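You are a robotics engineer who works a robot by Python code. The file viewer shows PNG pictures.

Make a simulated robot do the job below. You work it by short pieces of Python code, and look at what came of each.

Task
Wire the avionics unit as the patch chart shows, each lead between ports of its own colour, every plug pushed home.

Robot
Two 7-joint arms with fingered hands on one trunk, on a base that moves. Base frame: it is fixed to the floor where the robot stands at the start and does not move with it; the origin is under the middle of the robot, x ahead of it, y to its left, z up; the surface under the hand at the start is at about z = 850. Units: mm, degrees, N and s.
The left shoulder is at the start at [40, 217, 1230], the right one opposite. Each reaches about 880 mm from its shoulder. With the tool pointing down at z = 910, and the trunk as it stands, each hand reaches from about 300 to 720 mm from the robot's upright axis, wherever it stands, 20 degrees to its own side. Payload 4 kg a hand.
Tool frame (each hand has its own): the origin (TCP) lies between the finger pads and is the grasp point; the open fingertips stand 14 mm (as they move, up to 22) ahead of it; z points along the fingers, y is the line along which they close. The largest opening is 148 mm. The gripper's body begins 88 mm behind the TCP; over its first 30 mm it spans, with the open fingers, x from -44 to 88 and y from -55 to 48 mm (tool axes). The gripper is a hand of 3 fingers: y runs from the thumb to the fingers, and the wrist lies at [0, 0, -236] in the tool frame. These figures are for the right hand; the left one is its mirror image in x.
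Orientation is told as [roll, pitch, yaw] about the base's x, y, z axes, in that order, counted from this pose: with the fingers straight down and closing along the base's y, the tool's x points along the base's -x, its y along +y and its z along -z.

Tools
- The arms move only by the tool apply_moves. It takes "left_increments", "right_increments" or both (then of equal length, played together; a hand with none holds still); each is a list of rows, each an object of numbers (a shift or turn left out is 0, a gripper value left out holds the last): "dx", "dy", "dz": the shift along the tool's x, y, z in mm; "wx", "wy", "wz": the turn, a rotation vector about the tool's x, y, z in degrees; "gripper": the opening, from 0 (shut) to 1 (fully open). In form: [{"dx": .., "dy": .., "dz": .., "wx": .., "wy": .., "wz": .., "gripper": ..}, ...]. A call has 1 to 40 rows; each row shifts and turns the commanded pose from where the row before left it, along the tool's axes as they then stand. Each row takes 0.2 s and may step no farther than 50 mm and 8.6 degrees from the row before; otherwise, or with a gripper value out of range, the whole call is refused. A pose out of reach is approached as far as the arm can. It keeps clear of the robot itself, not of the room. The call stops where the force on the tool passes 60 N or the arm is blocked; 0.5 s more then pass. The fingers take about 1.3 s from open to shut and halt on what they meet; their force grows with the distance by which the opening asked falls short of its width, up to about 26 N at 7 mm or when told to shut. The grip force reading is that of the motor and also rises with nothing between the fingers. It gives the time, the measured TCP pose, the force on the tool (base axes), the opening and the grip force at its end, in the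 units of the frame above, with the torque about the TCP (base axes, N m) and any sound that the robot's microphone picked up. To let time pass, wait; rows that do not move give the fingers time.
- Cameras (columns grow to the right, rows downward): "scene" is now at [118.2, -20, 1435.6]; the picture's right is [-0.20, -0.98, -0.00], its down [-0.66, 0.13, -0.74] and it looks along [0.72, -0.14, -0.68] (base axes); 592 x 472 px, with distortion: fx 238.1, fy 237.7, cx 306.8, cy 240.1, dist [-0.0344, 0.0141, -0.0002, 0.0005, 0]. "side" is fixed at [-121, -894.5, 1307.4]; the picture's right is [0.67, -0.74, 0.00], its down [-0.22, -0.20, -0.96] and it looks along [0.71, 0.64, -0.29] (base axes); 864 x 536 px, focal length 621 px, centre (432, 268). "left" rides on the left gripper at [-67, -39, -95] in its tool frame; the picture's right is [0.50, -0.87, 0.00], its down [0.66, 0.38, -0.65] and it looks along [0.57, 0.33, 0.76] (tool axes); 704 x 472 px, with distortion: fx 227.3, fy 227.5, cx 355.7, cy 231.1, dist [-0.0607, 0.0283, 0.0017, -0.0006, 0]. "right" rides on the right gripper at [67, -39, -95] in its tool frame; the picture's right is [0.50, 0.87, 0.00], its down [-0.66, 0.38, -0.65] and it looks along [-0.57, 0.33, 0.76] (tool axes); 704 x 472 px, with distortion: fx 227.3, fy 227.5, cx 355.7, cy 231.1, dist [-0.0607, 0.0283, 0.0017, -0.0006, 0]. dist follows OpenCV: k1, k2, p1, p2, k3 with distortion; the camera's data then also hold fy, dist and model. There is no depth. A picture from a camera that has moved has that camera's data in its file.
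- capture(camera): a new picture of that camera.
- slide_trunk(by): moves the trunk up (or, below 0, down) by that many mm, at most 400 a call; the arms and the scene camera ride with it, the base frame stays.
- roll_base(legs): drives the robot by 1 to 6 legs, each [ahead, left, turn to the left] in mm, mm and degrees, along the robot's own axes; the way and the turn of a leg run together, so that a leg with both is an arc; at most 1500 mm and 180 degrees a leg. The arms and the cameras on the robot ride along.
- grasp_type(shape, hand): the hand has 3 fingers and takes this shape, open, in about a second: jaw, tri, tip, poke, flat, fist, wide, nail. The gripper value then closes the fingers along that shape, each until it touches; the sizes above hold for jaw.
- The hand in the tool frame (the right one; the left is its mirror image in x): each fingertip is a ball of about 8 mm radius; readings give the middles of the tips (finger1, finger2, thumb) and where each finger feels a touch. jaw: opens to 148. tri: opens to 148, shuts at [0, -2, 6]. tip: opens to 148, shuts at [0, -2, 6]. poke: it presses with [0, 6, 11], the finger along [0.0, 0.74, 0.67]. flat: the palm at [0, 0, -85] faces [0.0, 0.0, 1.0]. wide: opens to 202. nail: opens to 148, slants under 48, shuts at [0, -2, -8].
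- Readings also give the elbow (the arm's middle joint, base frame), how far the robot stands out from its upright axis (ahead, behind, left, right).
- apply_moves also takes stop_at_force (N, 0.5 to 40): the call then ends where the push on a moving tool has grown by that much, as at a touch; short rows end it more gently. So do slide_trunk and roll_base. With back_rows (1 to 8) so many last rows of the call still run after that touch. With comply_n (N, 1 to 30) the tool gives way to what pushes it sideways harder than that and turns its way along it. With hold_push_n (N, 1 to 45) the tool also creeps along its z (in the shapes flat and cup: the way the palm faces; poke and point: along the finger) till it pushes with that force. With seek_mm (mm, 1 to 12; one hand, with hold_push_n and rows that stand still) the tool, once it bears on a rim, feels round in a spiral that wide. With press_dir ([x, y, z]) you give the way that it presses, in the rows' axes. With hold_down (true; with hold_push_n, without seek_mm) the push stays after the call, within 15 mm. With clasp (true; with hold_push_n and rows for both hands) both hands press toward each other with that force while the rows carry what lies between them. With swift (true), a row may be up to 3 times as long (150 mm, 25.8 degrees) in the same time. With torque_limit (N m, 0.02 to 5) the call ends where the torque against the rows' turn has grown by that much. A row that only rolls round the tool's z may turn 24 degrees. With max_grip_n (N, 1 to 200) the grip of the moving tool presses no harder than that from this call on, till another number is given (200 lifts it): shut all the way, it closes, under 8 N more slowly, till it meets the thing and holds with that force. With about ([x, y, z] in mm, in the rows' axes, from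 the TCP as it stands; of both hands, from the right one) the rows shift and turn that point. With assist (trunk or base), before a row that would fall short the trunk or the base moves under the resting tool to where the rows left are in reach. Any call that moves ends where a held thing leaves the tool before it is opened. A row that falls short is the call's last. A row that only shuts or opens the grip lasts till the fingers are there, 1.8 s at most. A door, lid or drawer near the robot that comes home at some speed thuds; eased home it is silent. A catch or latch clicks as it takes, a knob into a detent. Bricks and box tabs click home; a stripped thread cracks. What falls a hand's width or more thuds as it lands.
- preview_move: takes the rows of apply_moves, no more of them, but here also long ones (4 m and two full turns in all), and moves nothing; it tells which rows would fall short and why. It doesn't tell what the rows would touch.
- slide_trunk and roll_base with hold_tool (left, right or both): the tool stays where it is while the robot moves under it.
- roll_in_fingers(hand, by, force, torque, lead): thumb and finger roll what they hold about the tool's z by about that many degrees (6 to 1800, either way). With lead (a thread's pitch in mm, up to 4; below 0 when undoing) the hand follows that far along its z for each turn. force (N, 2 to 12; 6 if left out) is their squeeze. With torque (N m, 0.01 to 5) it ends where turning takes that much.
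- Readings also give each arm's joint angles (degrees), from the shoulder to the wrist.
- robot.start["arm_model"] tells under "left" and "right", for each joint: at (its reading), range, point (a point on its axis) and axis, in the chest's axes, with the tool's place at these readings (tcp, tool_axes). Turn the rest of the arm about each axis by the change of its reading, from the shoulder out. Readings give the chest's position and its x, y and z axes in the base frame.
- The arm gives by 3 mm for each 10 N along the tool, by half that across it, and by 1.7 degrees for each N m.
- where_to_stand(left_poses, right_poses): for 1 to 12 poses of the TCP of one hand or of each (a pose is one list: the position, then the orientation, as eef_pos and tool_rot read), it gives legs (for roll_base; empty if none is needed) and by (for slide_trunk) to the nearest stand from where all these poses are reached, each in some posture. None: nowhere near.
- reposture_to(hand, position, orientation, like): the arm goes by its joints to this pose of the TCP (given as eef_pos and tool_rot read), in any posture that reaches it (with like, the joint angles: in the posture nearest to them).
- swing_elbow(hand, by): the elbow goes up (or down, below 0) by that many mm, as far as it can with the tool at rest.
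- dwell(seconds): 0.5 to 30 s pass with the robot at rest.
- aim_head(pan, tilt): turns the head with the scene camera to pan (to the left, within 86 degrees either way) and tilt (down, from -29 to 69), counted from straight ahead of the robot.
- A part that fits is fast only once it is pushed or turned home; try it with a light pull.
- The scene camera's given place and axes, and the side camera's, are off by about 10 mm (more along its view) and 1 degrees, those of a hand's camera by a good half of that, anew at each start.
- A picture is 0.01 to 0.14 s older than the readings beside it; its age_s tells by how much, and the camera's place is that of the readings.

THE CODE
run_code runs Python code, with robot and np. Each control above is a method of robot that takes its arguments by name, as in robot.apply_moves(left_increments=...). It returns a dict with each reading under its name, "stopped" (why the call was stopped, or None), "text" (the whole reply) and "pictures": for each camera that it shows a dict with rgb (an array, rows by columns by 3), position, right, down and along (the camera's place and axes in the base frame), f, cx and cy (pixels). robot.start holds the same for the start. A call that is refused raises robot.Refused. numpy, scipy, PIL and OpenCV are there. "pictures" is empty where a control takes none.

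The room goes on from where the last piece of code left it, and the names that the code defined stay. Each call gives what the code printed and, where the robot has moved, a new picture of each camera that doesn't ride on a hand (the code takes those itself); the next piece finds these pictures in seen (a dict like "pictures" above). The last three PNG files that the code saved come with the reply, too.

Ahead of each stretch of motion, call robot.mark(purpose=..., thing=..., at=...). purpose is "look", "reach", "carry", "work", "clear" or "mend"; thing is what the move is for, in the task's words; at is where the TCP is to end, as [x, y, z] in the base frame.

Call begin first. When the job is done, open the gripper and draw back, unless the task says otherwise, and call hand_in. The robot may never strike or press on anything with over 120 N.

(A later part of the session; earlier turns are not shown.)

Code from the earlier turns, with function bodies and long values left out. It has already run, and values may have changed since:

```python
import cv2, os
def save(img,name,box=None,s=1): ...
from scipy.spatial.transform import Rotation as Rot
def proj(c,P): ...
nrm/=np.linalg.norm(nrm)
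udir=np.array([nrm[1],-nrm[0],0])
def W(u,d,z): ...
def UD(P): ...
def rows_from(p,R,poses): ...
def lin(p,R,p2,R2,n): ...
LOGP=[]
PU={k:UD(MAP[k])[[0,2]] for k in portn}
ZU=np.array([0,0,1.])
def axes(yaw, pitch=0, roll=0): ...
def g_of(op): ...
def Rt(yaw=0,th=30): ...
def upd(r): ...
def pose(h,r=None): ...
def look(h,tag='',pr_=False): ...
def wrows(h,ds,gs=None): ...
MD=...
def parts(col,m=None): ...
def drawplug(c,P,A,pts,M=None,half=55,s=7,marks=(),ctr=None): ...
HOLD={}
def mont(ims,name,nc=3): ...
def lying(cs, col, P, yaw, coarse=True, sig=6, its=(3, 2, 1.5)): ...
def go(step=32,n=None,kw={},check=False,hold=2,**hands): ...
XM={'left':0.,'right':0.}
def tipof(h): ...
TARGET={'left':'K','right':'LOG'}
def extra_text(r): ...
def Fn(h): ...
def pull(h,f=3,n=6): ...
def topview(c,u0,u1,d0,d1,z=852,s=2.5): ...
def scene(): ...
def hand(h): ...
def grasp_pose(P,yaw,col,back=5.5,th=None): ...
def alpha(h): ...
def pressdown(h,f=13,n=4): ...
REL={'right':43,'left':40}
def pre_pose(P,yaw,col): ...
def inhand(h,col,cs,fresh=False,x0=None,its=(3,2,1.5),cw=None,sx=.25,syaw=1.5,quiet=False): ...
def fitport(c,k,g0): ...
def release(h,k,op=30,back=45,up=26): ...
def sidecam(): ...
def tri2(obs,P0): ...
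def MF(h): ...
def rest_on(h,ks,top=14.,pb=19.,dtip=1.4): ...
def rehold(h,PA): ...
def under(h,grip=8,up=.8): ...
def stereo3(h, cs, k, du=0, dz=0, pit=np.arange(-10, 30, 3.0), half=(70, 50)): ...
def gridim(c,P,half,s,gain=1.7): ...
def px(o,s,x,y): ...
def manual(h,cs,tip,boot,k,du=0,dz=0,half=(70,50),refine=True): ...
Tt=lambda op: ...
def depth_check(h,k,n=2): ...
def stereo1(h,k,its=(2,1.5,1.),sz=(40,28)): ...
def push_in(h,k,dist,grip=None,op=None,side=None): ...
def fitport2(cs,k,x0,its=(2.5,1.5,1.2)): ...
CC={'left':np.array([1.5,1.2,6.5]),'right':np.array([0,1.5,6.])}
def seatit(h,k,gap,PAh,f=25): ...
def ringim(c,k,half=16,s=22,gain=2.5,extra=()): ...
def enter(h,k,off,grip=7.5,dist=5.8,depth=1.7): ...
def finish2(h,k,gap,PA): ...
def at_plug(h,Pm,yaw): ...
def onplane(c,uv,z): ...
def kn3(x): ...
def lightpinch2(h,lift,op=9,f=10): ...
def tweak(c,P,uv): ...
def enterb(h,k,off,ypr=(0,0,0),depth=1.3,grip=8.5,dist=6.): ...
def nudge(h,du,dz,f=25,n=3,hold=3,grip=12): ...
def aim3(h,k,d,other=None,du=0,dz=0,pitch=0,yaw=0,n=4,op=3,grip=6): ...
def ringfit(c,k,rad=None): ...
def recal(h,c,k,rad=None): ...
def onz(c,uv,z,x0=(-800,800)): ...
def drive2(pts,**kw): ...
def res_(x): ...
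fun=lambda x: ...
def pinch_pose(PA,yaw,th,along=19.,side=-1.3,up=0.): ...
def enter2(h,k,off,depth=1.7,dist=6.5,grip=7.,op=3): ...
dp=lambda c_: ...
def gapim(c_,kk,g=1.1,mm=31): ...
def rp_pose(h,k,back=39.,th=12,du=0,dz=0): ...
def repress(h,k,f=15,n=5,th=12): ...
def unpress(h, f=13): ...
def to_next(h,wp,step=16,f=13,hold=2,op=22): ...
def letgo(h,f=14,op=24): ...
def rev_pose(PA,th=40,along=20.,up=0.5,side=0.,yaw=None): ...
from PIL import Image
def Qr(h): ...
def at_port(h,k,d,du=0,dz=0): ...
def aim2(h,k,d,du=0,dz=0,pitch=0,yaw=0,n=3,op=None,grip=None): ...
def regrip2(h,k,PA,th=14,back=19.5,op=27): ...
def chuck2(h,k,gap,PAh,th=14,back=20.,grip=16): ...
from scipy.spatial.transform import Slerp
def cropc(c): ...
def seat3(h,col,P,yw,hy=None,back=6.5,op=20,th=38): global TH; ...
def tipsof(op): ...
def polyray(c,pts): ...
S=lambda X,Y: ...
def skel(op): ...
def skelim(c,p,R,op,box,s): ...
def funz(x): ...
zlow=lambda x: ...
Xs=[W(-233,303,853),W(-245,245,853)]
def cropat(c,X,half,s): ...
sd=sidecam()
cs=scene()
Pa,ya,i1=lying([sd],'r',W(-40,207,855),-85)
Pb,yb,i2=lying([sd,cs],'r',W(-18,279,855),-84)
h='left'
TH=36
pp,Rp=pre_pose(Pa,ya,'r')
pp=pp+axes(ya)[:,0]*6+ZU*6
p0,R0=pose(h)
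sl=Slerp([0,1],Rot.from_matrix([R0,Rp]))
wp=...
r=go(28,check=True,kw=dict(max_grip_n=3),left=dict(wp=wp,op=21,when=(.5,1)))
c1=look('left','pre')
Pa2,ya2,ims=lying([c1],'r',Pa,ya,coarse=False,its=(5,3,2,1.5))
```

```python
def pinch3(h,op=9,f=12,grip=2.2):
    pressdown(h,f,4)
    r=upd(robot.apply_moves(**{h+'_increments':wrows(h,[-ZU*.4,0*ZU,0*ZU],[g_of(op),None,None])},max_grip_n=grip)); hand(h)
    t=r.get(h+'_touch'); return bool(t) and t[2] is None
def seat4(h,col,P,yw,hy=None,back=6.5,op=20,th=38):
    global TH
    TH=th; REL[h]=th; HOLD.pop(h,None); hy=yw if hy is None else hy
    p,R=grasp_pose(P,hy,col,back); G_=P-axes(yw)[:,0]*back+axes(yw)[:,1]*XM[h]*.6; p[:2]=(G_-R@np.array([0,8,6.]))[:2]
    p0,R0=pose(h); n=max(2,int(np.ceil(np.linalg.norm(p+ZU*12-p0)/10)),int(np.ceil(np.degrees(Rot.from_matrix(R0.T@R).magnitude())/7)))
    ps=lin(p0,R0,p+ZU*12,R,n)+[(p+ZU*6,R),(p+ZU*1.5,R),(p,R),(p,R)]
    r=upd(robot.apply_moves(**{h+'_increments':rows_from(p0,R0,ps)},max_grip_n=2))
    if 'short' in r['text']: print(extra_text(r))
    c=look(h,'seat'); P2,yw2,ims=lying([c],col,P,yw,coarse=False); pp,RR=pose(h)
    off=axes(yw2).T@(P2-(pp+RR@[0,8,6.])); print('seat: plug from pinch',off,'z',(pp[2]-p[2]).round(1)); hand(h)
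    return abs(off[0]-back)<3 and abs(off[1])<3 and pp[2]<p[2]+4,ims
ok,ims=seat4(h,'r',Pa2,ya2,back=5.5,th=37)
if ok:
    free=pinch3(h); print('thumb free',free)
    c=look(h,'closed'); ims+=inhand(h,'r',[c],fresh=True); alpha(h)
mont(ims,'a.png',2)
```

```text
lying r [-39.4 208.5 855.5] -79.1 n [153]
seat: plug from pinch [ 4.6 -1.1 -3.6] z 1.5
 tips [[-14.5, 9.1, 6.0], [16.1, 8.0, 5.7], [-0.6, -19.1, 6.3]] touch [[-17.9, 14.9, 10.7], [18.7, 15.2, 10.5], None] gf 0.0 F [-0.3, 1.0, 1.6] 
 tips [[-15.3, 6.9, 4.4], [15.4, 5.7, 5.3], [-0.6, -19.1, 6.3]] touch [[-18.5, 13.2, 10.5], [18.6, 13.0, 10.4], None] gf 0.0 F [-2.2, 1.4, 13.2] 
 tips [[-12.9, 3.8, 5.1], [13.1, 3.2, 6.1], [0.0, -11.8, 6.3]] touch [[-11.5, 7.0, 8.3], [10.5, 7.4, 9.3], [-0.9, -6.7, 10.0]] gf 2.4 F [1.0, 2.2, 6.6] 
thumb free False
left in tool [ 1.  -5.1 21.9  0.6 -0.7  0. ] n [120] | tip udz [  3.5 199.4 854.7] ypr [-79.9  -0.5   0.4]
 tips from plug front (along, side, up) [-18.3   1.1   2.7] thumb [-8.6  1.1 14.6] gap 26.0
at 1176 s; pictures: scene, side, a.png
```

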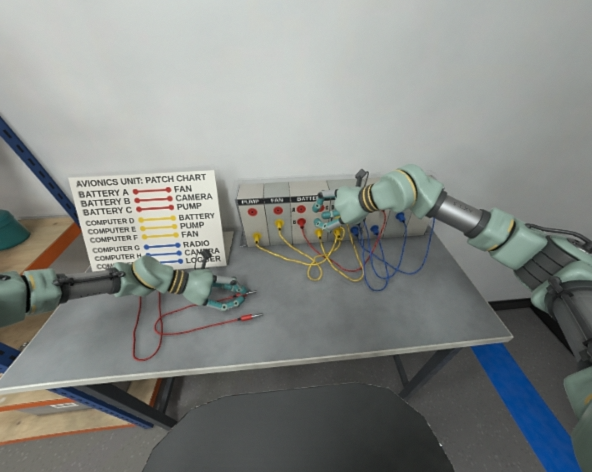

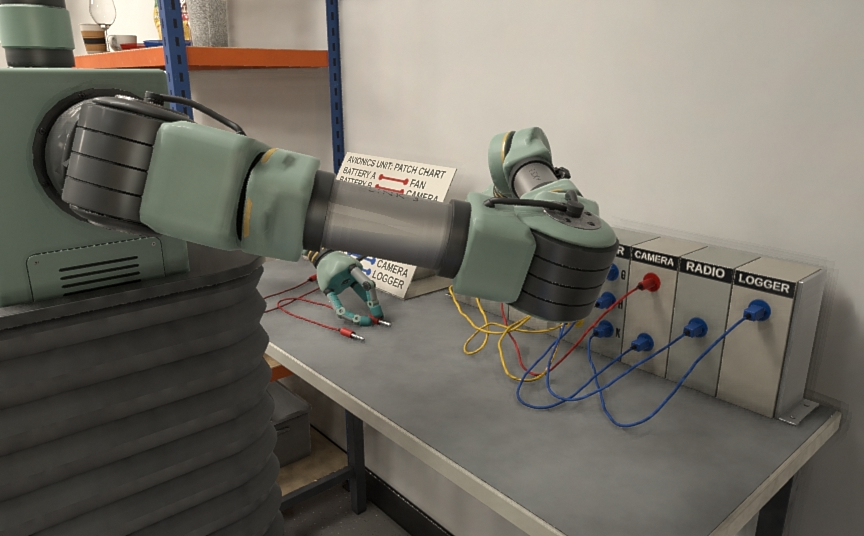

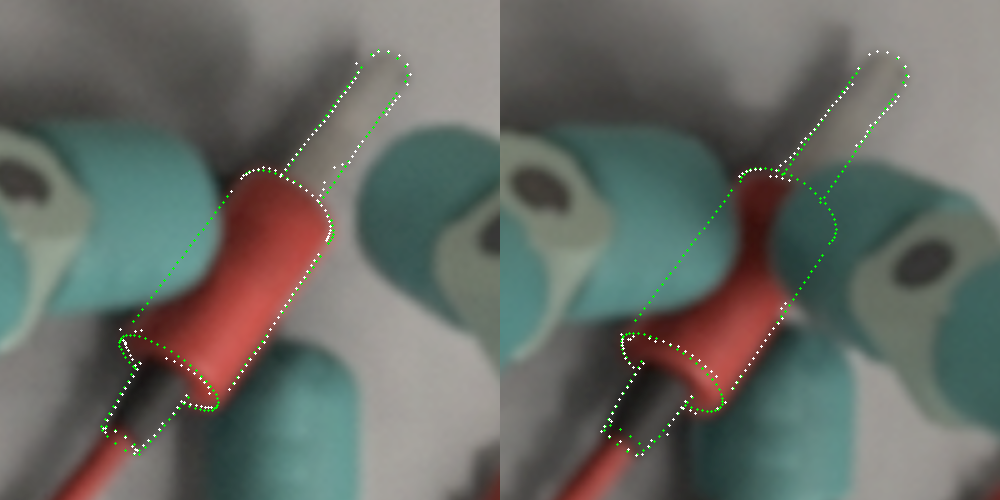

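```python
k='FANr'; Pk=W(PU[k][0],0,PU[k][1]); O_=np.array([PU[k][0],0,PU[k][1]]); TARGET[h]=k
robot.mark(purpose='carry',thing='red plug for FAN',at=list(at_port(h,k,10)[0]))
r=upd(robot.apply_moves(**{h+'_increments':wrows(h,[ZU*7,ZU*7,ZU*6,0*ZU])},max_grip_n=1.5)); hand(h)
c=look(h,'held'); ims=inhand(h,'r',[c]); alpha(h); mont(ims,'a.png',2); print(UD(pose(h)[0]))
```

```text
STOPPED: stopped in row 4 (left hand): the held thing left the tool; the commanded pose is now the measured one
 tips [[-13.3, 7.0, 7.1], [12.7, 7.1, 7.2], [-0.3, -12.9, 4.7]] touch [[-6.7, 8.0, 6.7], [6.8, 8.2, 7.8], None] gf 0.0 F [0.3, 0.5, 0.2] 
left in tool [ 1.6 -1.5 23.1 -0.8 -1.3  0. ] n [124] | tip udz [  1.9 201.9 859.5] ypr [-81.3  -1.3   0.3]
 tips from plug front (along, side, up) [-18.    1.6   2.4] thumb [-8.3  1.7 20. ] gap 26.0
[-44.6 207.7 872.9]
at 1179 s; pictures: scene, side, a.png
```

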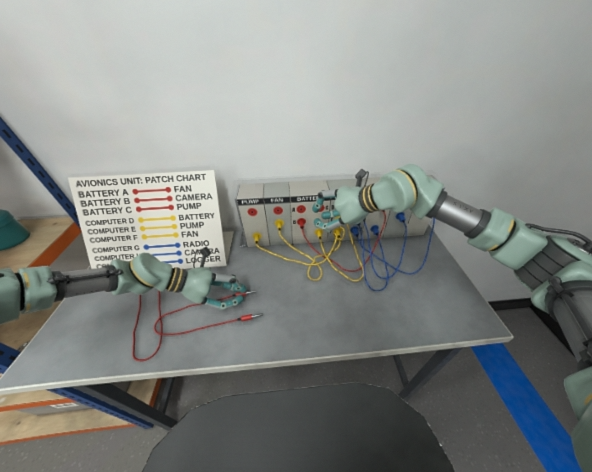

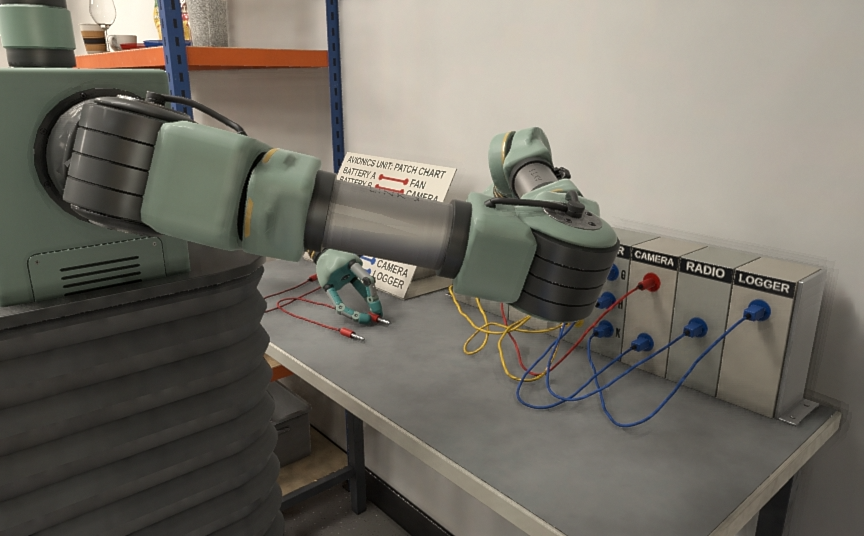

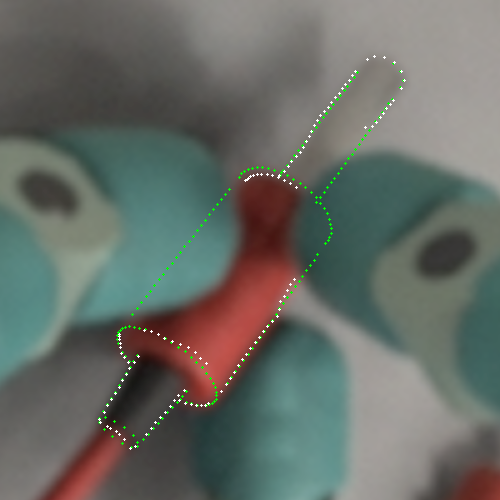

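```python
pE,RE=at_port(h,k,15); p0,R0=pose(h); sl=Slerp([0,1],Rot.from_matrix([R0,RE]))
r=go(26,left=dict(wp=[(p0+ZU*35+udir*8,sl(.08).as_matrix()),(W(25,175,975),sl(.6).as_matrix()),(pE-nrm*28+ZU*2,sl(.98).as_matrix()),(pE,RE)])); hand(h); print(extra_text(r))
c1=look('left','s'); c2=look('right','s')
inhand(h,'r',[c1]); alpha(h); print(UD(tipof(h))-O_)
a=gridim(c1,Pk-nrm*12,35,10,gain=2); b=gridim(c2,Pk-nrm*20,25,14,gain=2)
mont([a,b],'b.png',2)
print(proj(c1,Pk),proj(c2,Pk),proj(c1,tipof(h)),proj(c2,tipof(h)))
p,R=pose(h); H=HOLD[h]
mont([drawplug(c_,p+R@H['P'],R@H['A'],parts('r'),half=hf,s=s,marks=[Pk]) for c_,hf,s in((c1,70,5),(c2,50,7))],'a.png',2)
```

```text
tips [[-12.7, 6.3, 5.9], [12.3, 6.3, 6.2], [-0.3, -12.9, 4.7]] touch [[-6.2, 6.8, 6.2], [6.4, 6.7, 7.1], None] gf 0.1 F [0.1, 0.4, 1.1] 
[]
left in tool [ 0.8 -1.9 22.4  2.2  5.6  0. ] n [95] | tip udz [ 76.9  15.9 999.5] ypr [3.  7.1 0.3]
 tips from plug front (along, side, up) [-17.5   1.7   5.1] thumb [-5.5  1.4 20.1] gap 25.0
[-2.7 15.9  2.6]
origin 350 137 scale 10
origin 283 99 scale 14
[[393.4 162.7]] [[309.2 104.3]] [[384.6 173.1]] [[305.4 120.1]]
at 1185 s; pictures: scene, side, b.png, a.png
```

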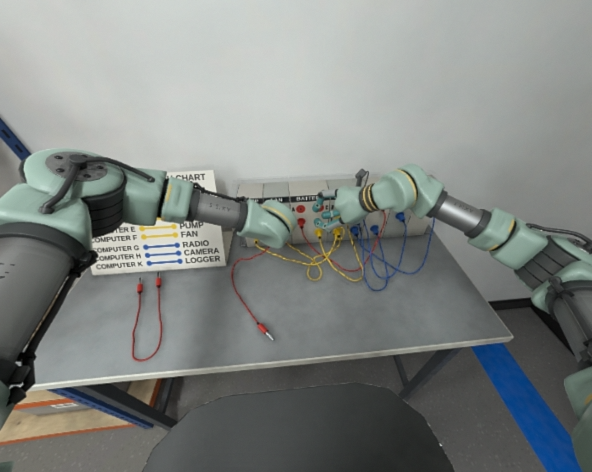

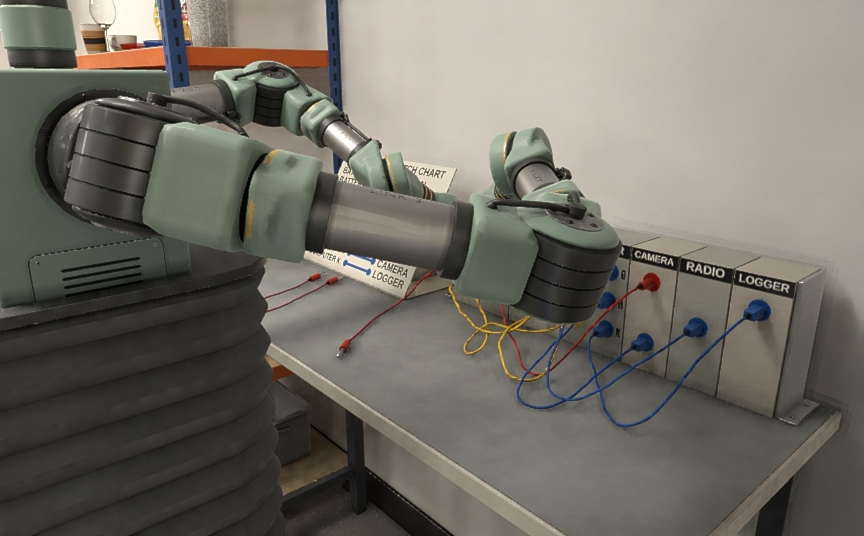

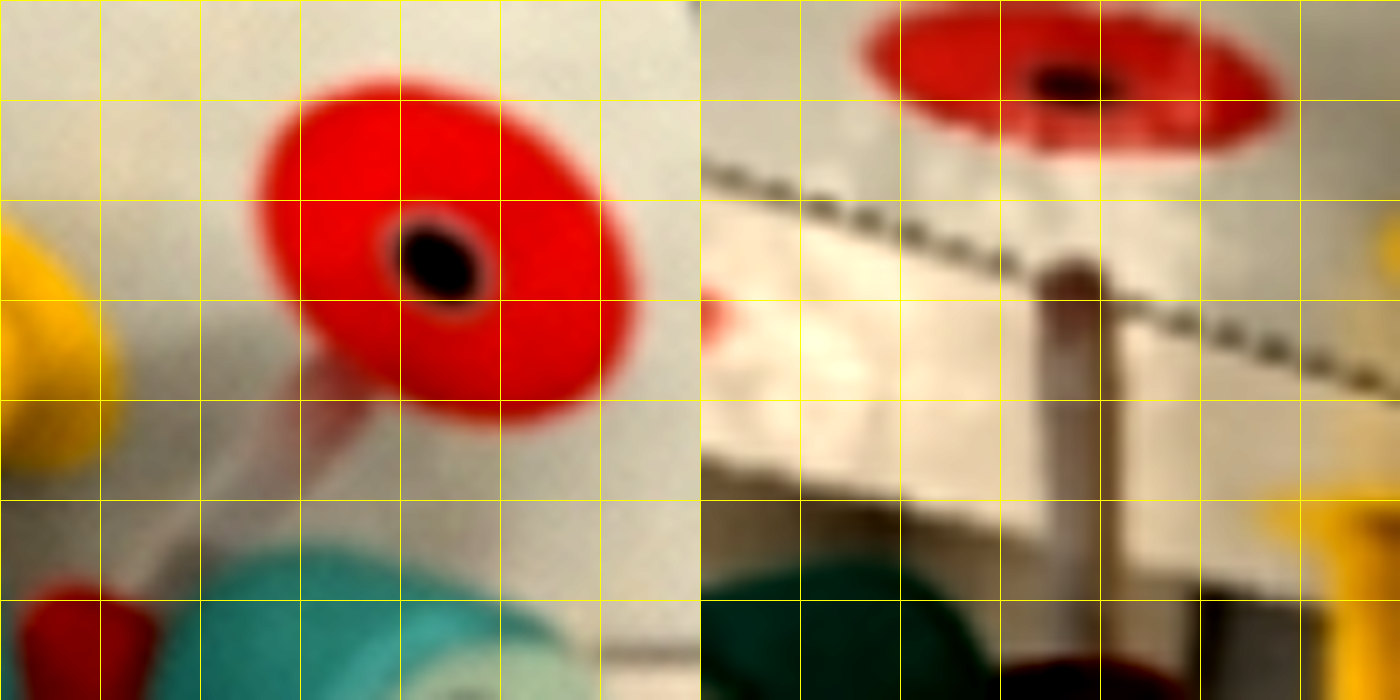

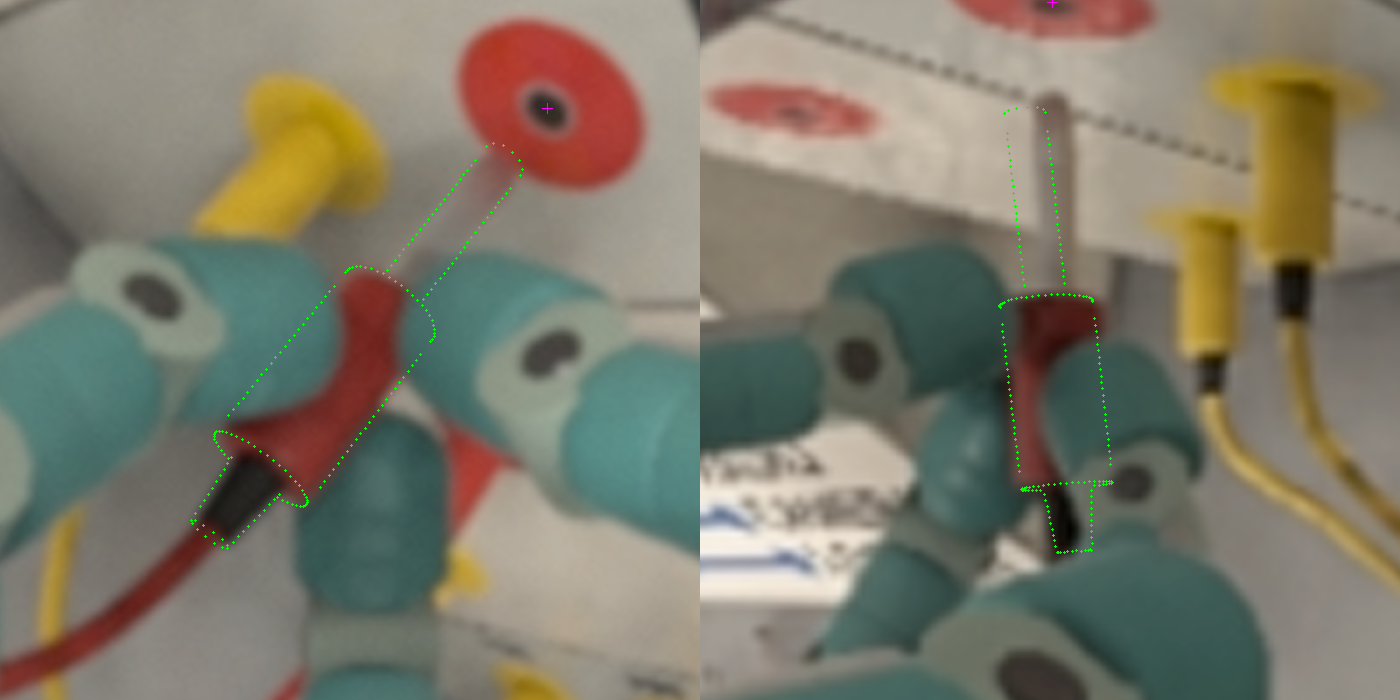

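```python
p,R=pose(h); H=HOLD[h]; P=p+R@H['P']; A=R@H['A']
def org(c_,P,A,hf): 
    ct=proj(c_,P-A[:,0]*8)[0]; return (int(ct[0]-hf),int(ct[1]-hf))
o1,o2=org(c1,P,A,70),org(c2,P,A,50)
c1t=tweak(c1,Pk,px((350,137),10,440,262)); c2t=tweak(c2,Pk,px((283,99),14,374,86))
def manual2(h,cs,tip,boot,k,half=(70,50),refine=True):
    col=HOLD[h]['col']; q,e=tri2(list(zip(cs,tip)),tipof(h)); q2,e2=tri2(list(zip(cs,boot)),tipof(h)-nrm*55); a=(q-q2)/np.linalg.norm(q-q2)
    pit=np.degrees(np.arcsin(a[2])); yw=np.degrees(np.arctan2(-a@udir,a@nrm)); print('len',np.linalg.norm(q-q2).round(1),'pitch',pit.round(1),'yaw',yw.round(1),e,e2,'tip',UD(q)-[PU[k][0],0,PU[k][1]])
    rehold(h,(q-a*MD[col]['pl'],axes(yw,pit)))
    if refine: inhand(h,col,cs,x0=HOLD[h]['x'],its=(1.3,1.),sx=3,syaw=4)
    alpha(h); H=HOLD[h]; p,R=pose(h); print('tip-target',UD(tipof(h))-[PU[k][0],0,PU[k][1]])
    mont([drawplug(c_,p+R@H['P'],R@H['A'],parts(col),half=hf,s=350//hf) for c_,hf in zip(cs,half)],'a.png',2)
manual2(h,[c1t,c2t],[px((350,137),10,350,364),px((283,99),14,374,259)],[px(o1,5,208,535),px(o2,7,366,550)],k)
```

```text
len 68.2 pitch 3.2 yaw 0.0 [ 0.1 -0.1  0.1  0.2] [ 0.4 -0.5  0.3  1.1] tip [-0.5 12.2 -0.8]
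left in tool [ 2.  -1.9 25.  -0.4  3.1  0. ] n [57, 71] | tip udz [ 79.3  13.6 996.1] ypr [0.4 3.1 0.3]
 tips from plug front (along, side, up) [-19.9   2.1   5.4] thumb [-9.   2.2 21.3] gap 25.0
tip-target [-0.3 13.6 -0.8]
at 1185 s; pictures: a.png
```

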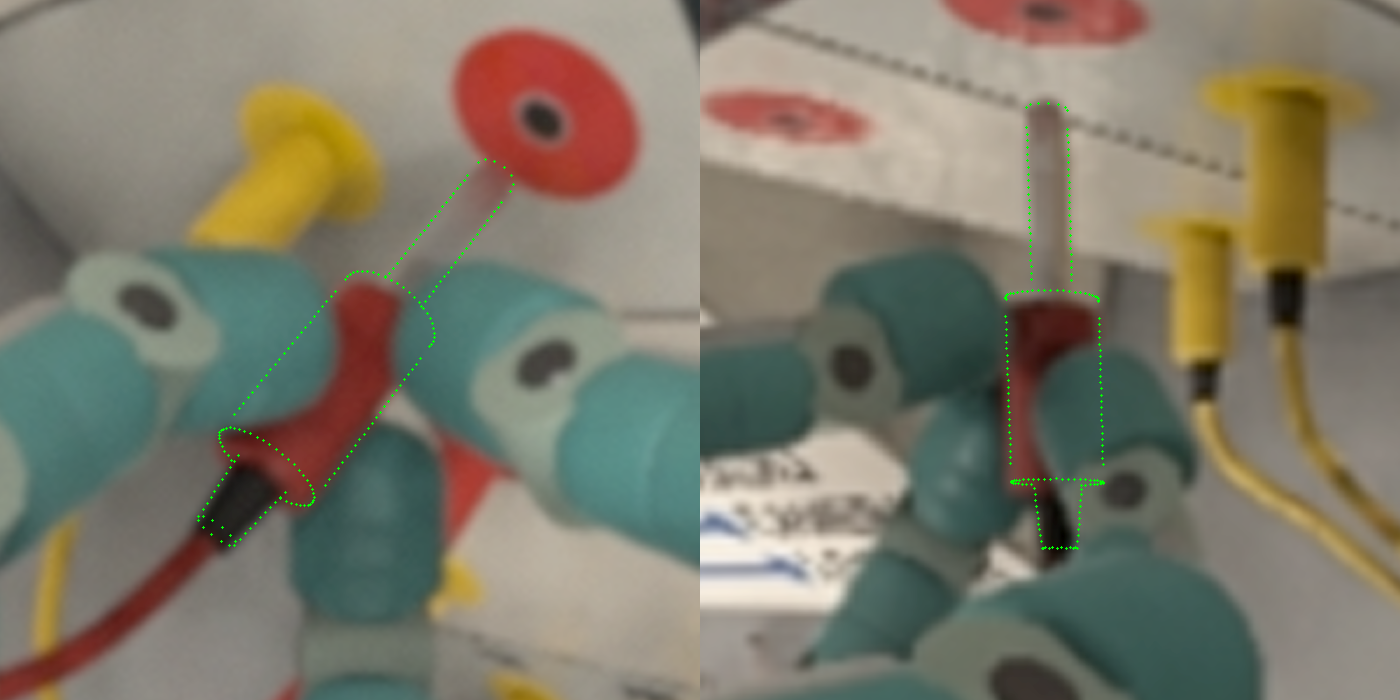

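```python
robot.mark(purpose='work',thing='red plug into FAN',at=list(at_port(h,k,-27)[0]))
H=HOLD[h]; p,R=pose(h); R1=axes(0,1.2)@H['A'].T; tipv=H['P']+H['A'][:,0]*27.5
ps=[]
for i,d in enumerate([9,5,2,0,-2,-4,-5.5,-6.5]):
    R_=lin(p,R,p,R1,2)[min(i,1)][1]; ps.append((W(PU[k][0],d,PU[k][1]-(.4 if i==0 else 0))-R_@tipv,R_))
ps+=[ps[-1]]*2
r=upd(robot.apply_moves(left_increments=rows_from(p,R,ps))); print(MF(h)); hand(h)
c1=look('left','s'); c2=look('right','s'); c2=tweak(c2,Pk,px((283,99),14,374,86))
x,PA,im=fitport(c1,k,22); x2,PA_2,im2=fitport(c2,k,22); mont([im,im2],'a.png',2)
```

```text
[ 0.1 -0.2 -0.2]
 tips [[-12.7, 6.3, 5.9], [12.3, 6.3, 6.2], [-0.3, -12.9, 4.7]] touch [[-7.2, 7.3, 5.9], [6.1, 6.9, 7.0], None] gf 0.1 F [0.2, -0.4, -0.5] 
in port FANr gap,yaw,pitch,du,dz [21.5  3.2  7.1  0.2  0.1] n 101
in port FANr gap,yaw,pitch,du,dz [22.6 -0.3  2.2  0.1 -0.1] n 95
at 1188 s; pictures: scene, side, a.png
```

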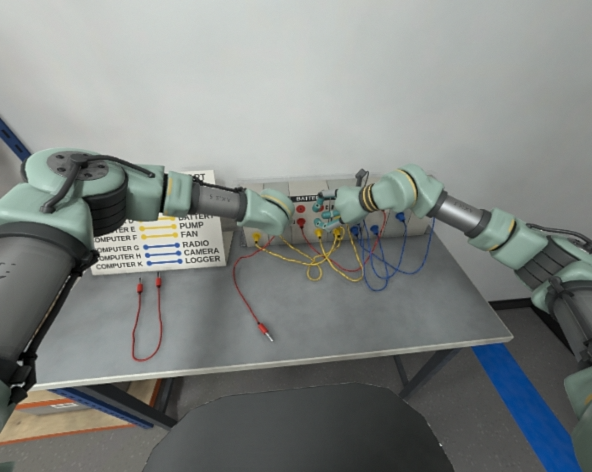

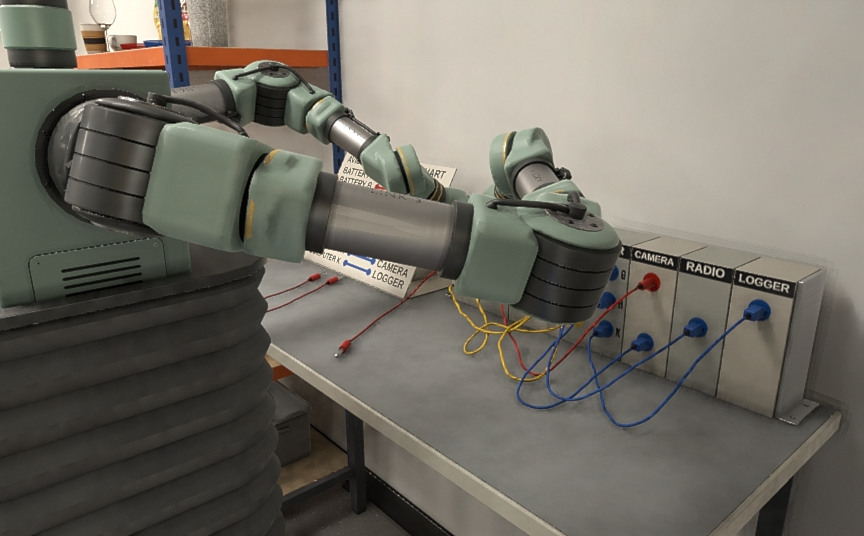

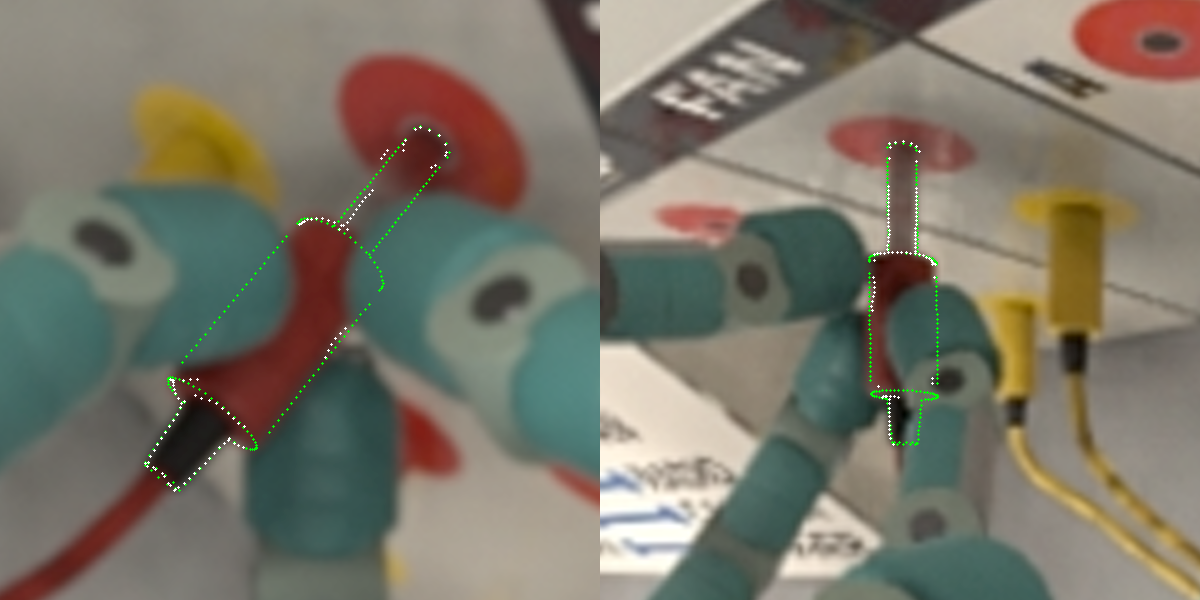

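```python
r=upd(robot.apply_moves(left_increments=wrows(h,[nrm*1.5]*3+[0*ZU]*3))); print(MF(h)); hand(h)
c1=look('left','s'); c2=look('right','s'); c2=tweak(c2,Pk,px((283,99),14,374,86))
x,PA,im=fitport(c1,k,20); x2,PA_2,im2=fitport(c2,k,20); mont([im,im2],'a.png',2)
```

```text
[-0.5  2.8  0.2]
 tips [[-10.2, 6.7, 6.8], [12.9, 7.4, 5.9], [-0.3, -12.9, 4.7]] touch [[-7.1, 7.4, 5.2], [7.6, 6.3, 7.1], None] gf 0.0 F [-3.6, 0.5, -0.3] 
in port FANr gap,yaw,pitch,du,dz [18.4  3.7  6.9  0.2  0.1] n 105
in port FANr gap,yaw,pitch,du,dz [19.1 -0.5  3.3  0.2 -0.2] n 95
at 1189 s; pictures: scene, side, a.png
```

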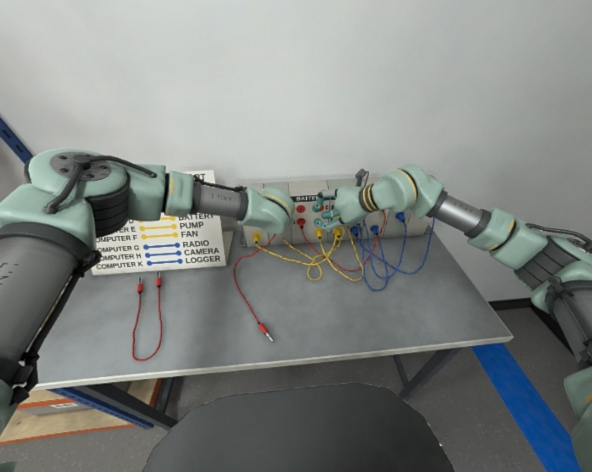

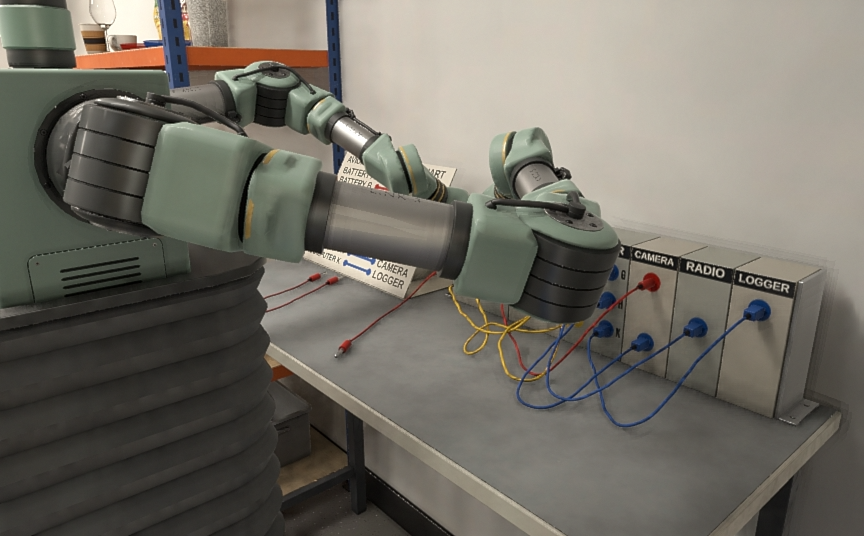

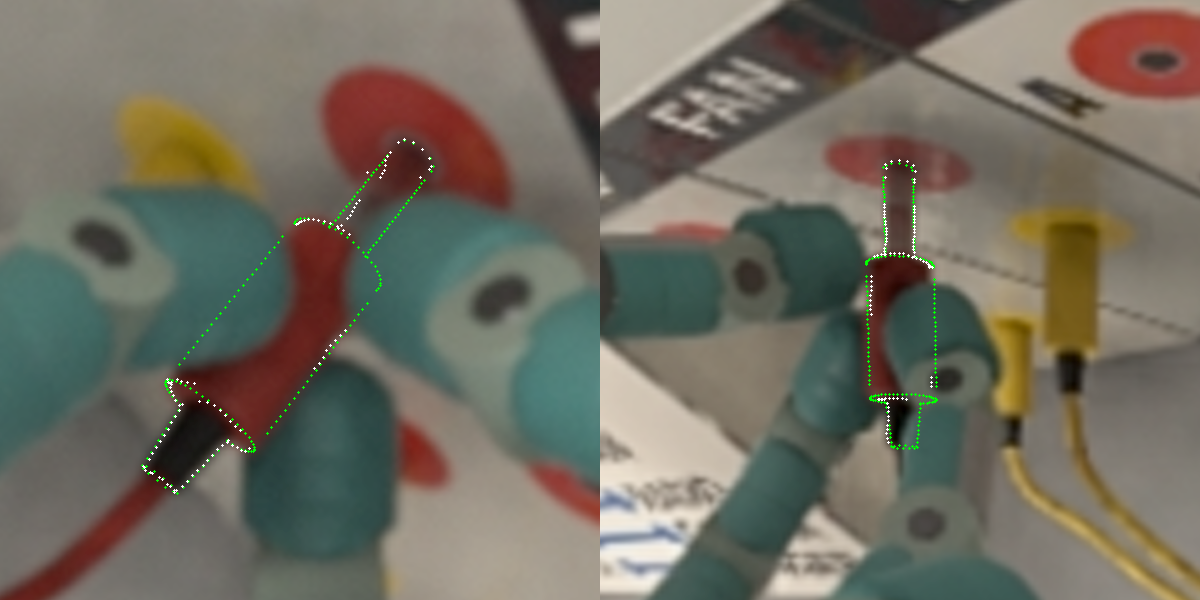

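```python
PAx=(Pk-axes(1,4.5)[:,0]*18.8,axes(1,4.5))
x,PA2,im=regrip2(h,k,PAx); hand(h)
c2=look('right','s'); c2=tweak(c2,Pk,px((283,99),14,374,86)); x2,PA_2,im2=fitport(c2,k,19); mont([im,im2],'a.png',2)
```

```text
regrip [] [-0.3  0.2  0.1] None
in port FANr gap,yaw,pitch,du,dz [21.9  4.1 16.2 -0.   0.1] n 133
 chuck centre from plug front [-15.1   1.6   7.5]
 tips [[-14.2, 12.7, 6.5], [14.2, 10.7, 5.8], [-0.7, -21.5, 5.9]] touch None gf 0.1 F [-0.2, 0.3, 0.1] 
in port FANr gap,yaw,pitch,du,dz [24.   0.4 11.5  0.2 -0.2] n 138
at 1191 s; pictures: scene, side, a.png
```

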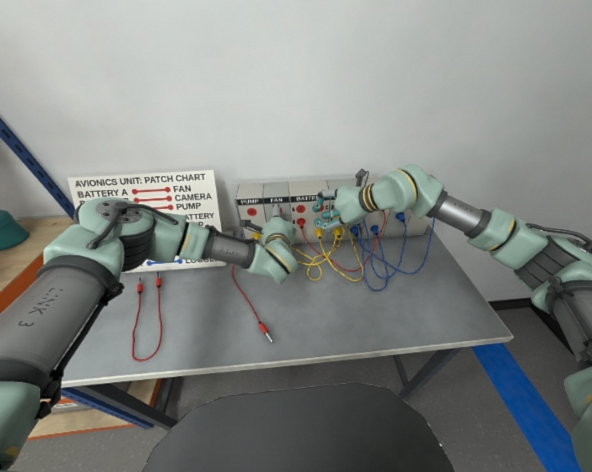

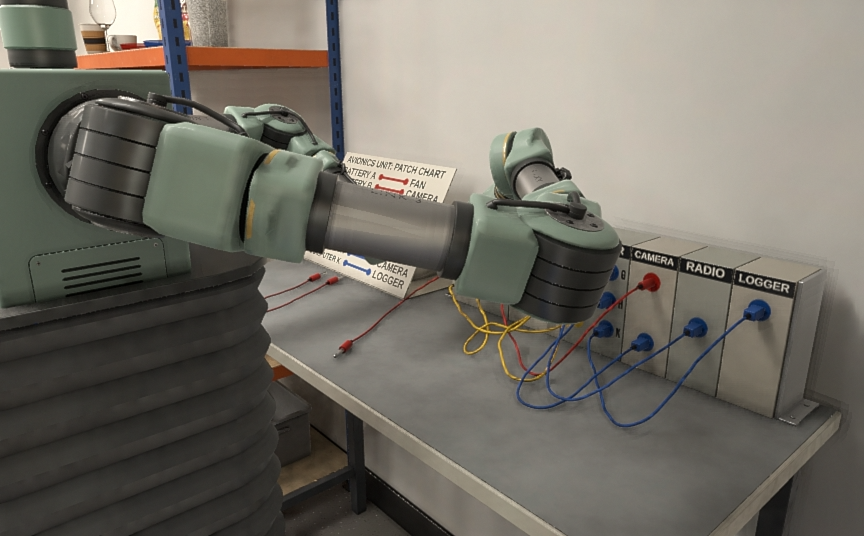

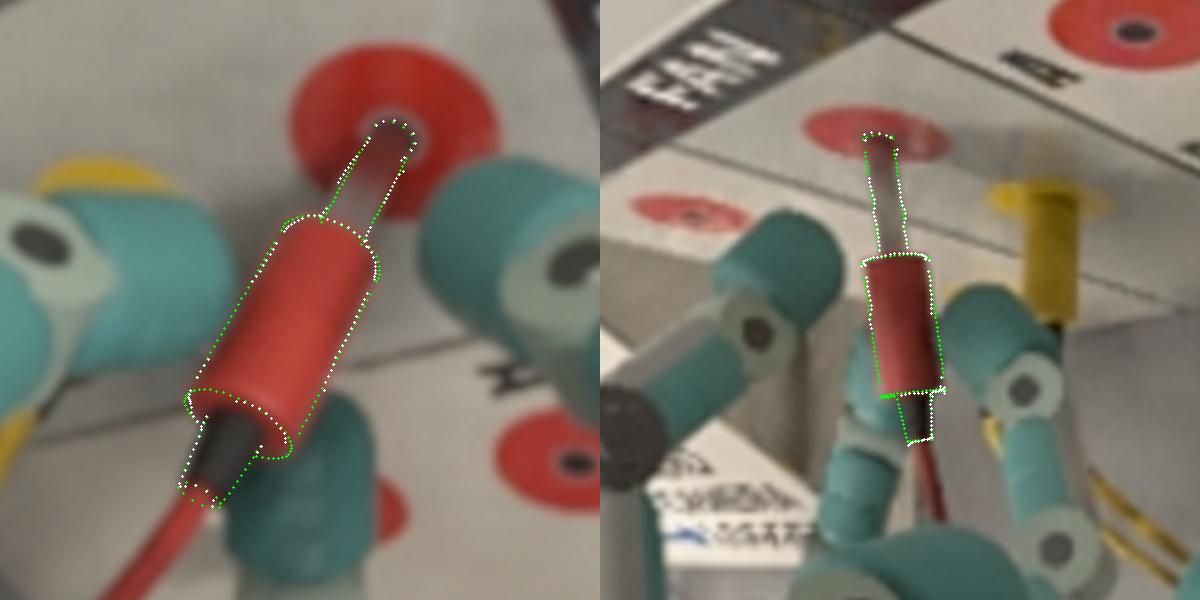

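```python
gap=23.; Ad=axes(2,13.5); R=Rt(0,14); p0,R0=pose(h)
pm=Pk-Ad[:,0]*(gap+19)+ZU*.7-R@CC[h]; p=Pk-nrm*(gap+19-2)-R@CC[h]
r=upd(robot.apply_moves(left_increments=rows_from(p0,R0,[((p0+pm)/2,R),(pm,R),(pm,R,0.),(pm,R),(pm+(p-pm)*.35,R),(pm+(p-pm)*.7,R),(p,R),(p,R),(p,R)]),max_grip_n=14)); hand(h); print(MF(h))
PA0=(Pk-nrm*(gap-2),axes(0)); HOLD[h]=dict(col='r',P=R.T@(PA0[0]-p),A=R.T@PA0[1])
c1=look('left','s'); c2=look('right','s'); c2=tweak(c2,Pk,px((283,99),14,374,86))
x,PA,im=fitport(c1,k,21); x2,PA_2,im2=fitport(c2,k,21); mont([im,im2],'a.png',2)
```

```text
tips [[-13.7, 8.1, 5.8], [10.4, 5.2, 4.8], [-0.5, -10.2, 5.1]] touch [[-9.2, 5.9, 4.5], [3.5, 3.7, 4.7], [-1.0, -4.7, 6.8]] gf 9.8 F [-0.9, 0.7, 0.2] 
[ 0.  -0.  -0.4]
in port FANr gap,yaw,pitch,du,dz [22.5 -1.8  5.4  0.  -0.1] n 90
in port FANr gap,yaw,pitch,du,dz [23.8 -1.2  4.4  0.1 -0.1] n 102
at 1194 s; pictures: scene, side, a.png
```

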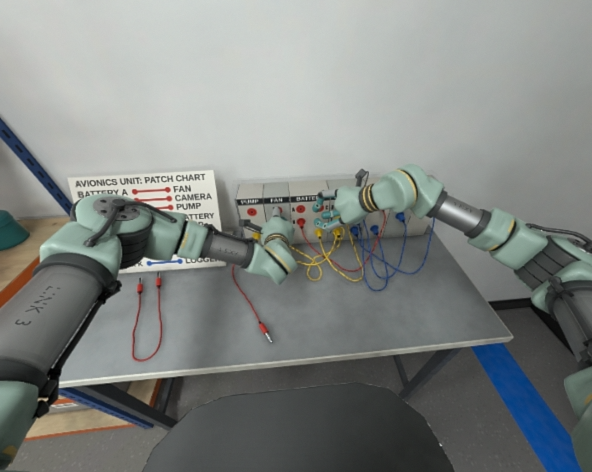

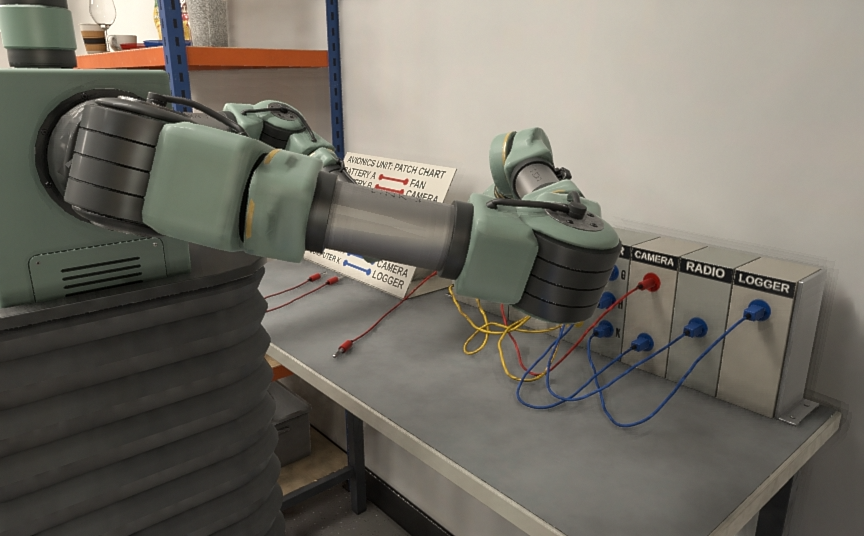

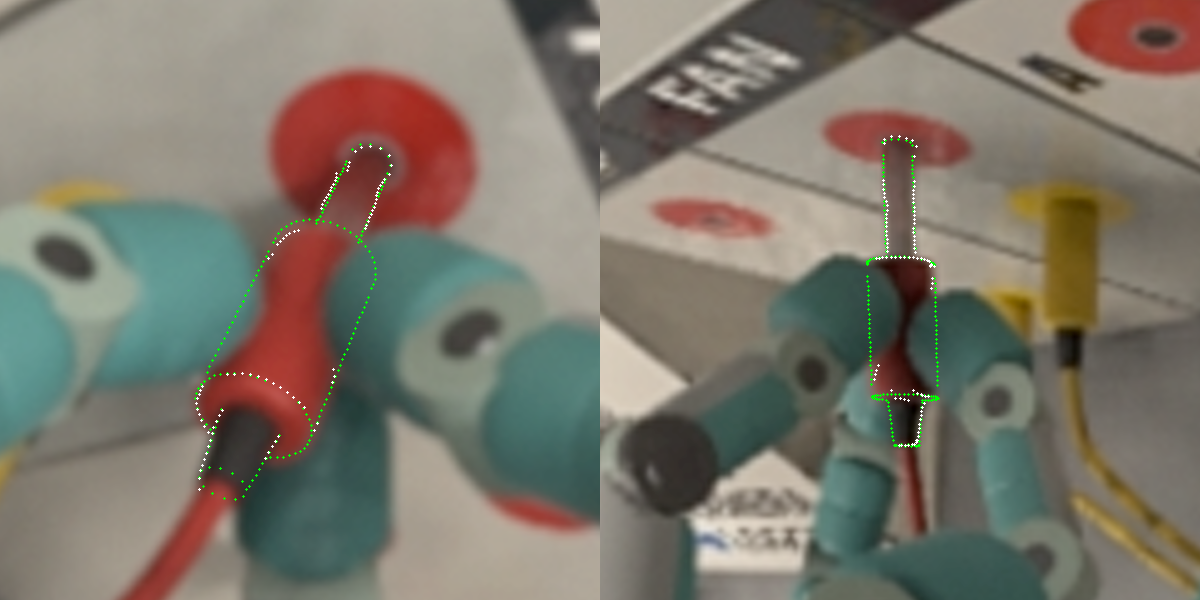

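```python
r=upd(robot.apply_moves(left_increments=wrows(h,[ZU*1.6+udir*.5+nrm*1.5,ZU*1.6+udir*.5+nrm*2,nrm*2.5,nrm*2.5,0*ZU,0*ZU]),max_grip_n=20)); print(MF(h)); hand(h)
F=MF(h)
if F[1]<16 and abs(F[0])<5 and abs(F[2])<6:
    sn=nudge(h,np.clip(F[0]*.3,-1,1),np.clip(F[2]*.3,-1,1.5)+1.,f=25,n=4,hold=7,grip=26); print(sn)
c1=look('left','s'); c2=look('right','s')
mont([gapim(c1,k,mm=40),gapim(c2,k,mm=40)],'a.png',2)
```

```text
[0.9 4.4 0.4]
 tips [[-12.0, 8.0, 5.2], [9.4, 4.8, 4.1], [0.3, -8.0, 4.1]] touch [[-9.0, 7.0, 3.8], [3.9, 3.7, 3.9], [-1.5, -3.5, 4.8]] gf 20.0 F [-4.6, -1.4, 0.4] 
nudge F [ 0.6 21.6  1.4] tip d -33.3 ['heard: snap']
 tips [[-12.0, 9.3, 4.6], [7.9, 5.6, 4.6], [0.5, -6.5, 3.0]] touch [[-9.2, 8.2, 4.2], [5.1, 4.7, 3.3], [-0.6, -1.9, 4.1]] gf 25.3 F [-21.5, 2.0, 1.4] snap
True
at 1198 s; pictures: scene, side, a.png
```

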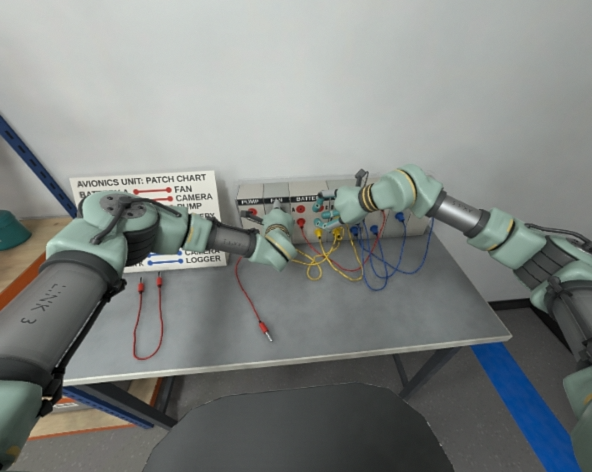

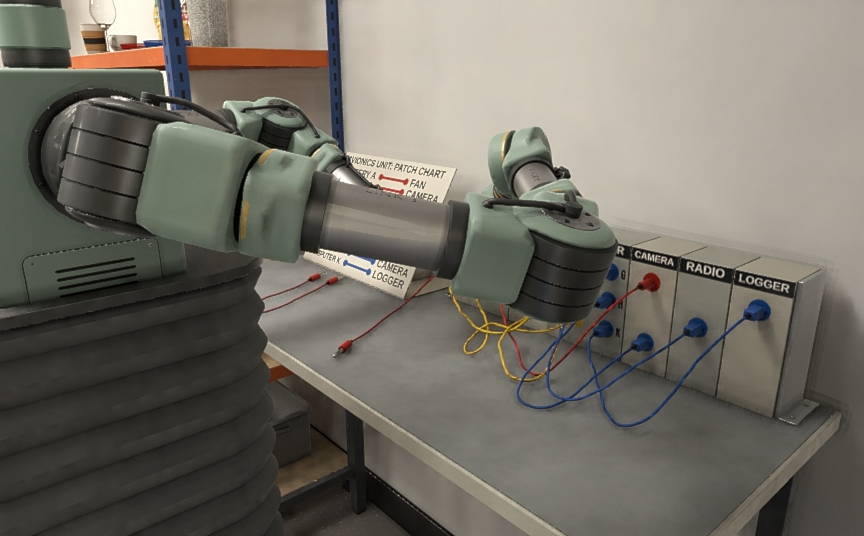

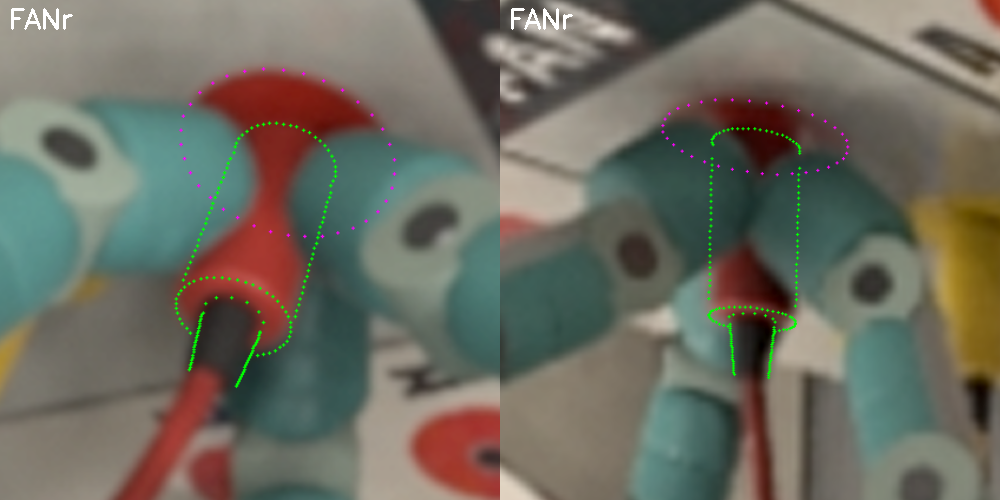

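```python
def gentle(h):
    R=pose(h)[1]
    r=upd(robot.apply_moves(**{h+'_increments':wrows(h,[-nrm*1.5,-nrm*1.5]+[0*ZU]*4)},hold_push_n=1,press_dir=[float(v) for v in R.T@nrm])); print('eased',Fn(h),extra_text(r))
    return pull(h,3,5)
ok=gentle(h); print(ok)
if ok:
    ims=release(h,k,op=28,back=45,up=22)
c2=look('right','s'); sd=sidecam(); sd['hand']='side'; cs=scene()
Pb,yb,i2=lying([sd,cs],'r',W(18,308,855),-148)
mont([gapim(c2,k)]+i2,'a.png',3); Image.fromarray(topview(cs,-450,200,60,420,s=2.2)).save('t.png')
```

```text
eased [0.8 3.4 7. ] []
STOPPED: stopped in row 3 (left hand): the held thing left the tool; the commanded pose is now the measured one
pull F [0.7 0.3 3.6] went back 1.0 ['stopped in row 3 (left hand): the held thing left the tool; the commanded pose is now the measured one']
False
lying r [ 29.8 315.2 855.5] -150.7 n [180, 190]
at 1201 s; pictures: scene, side, a.png, t.png
```

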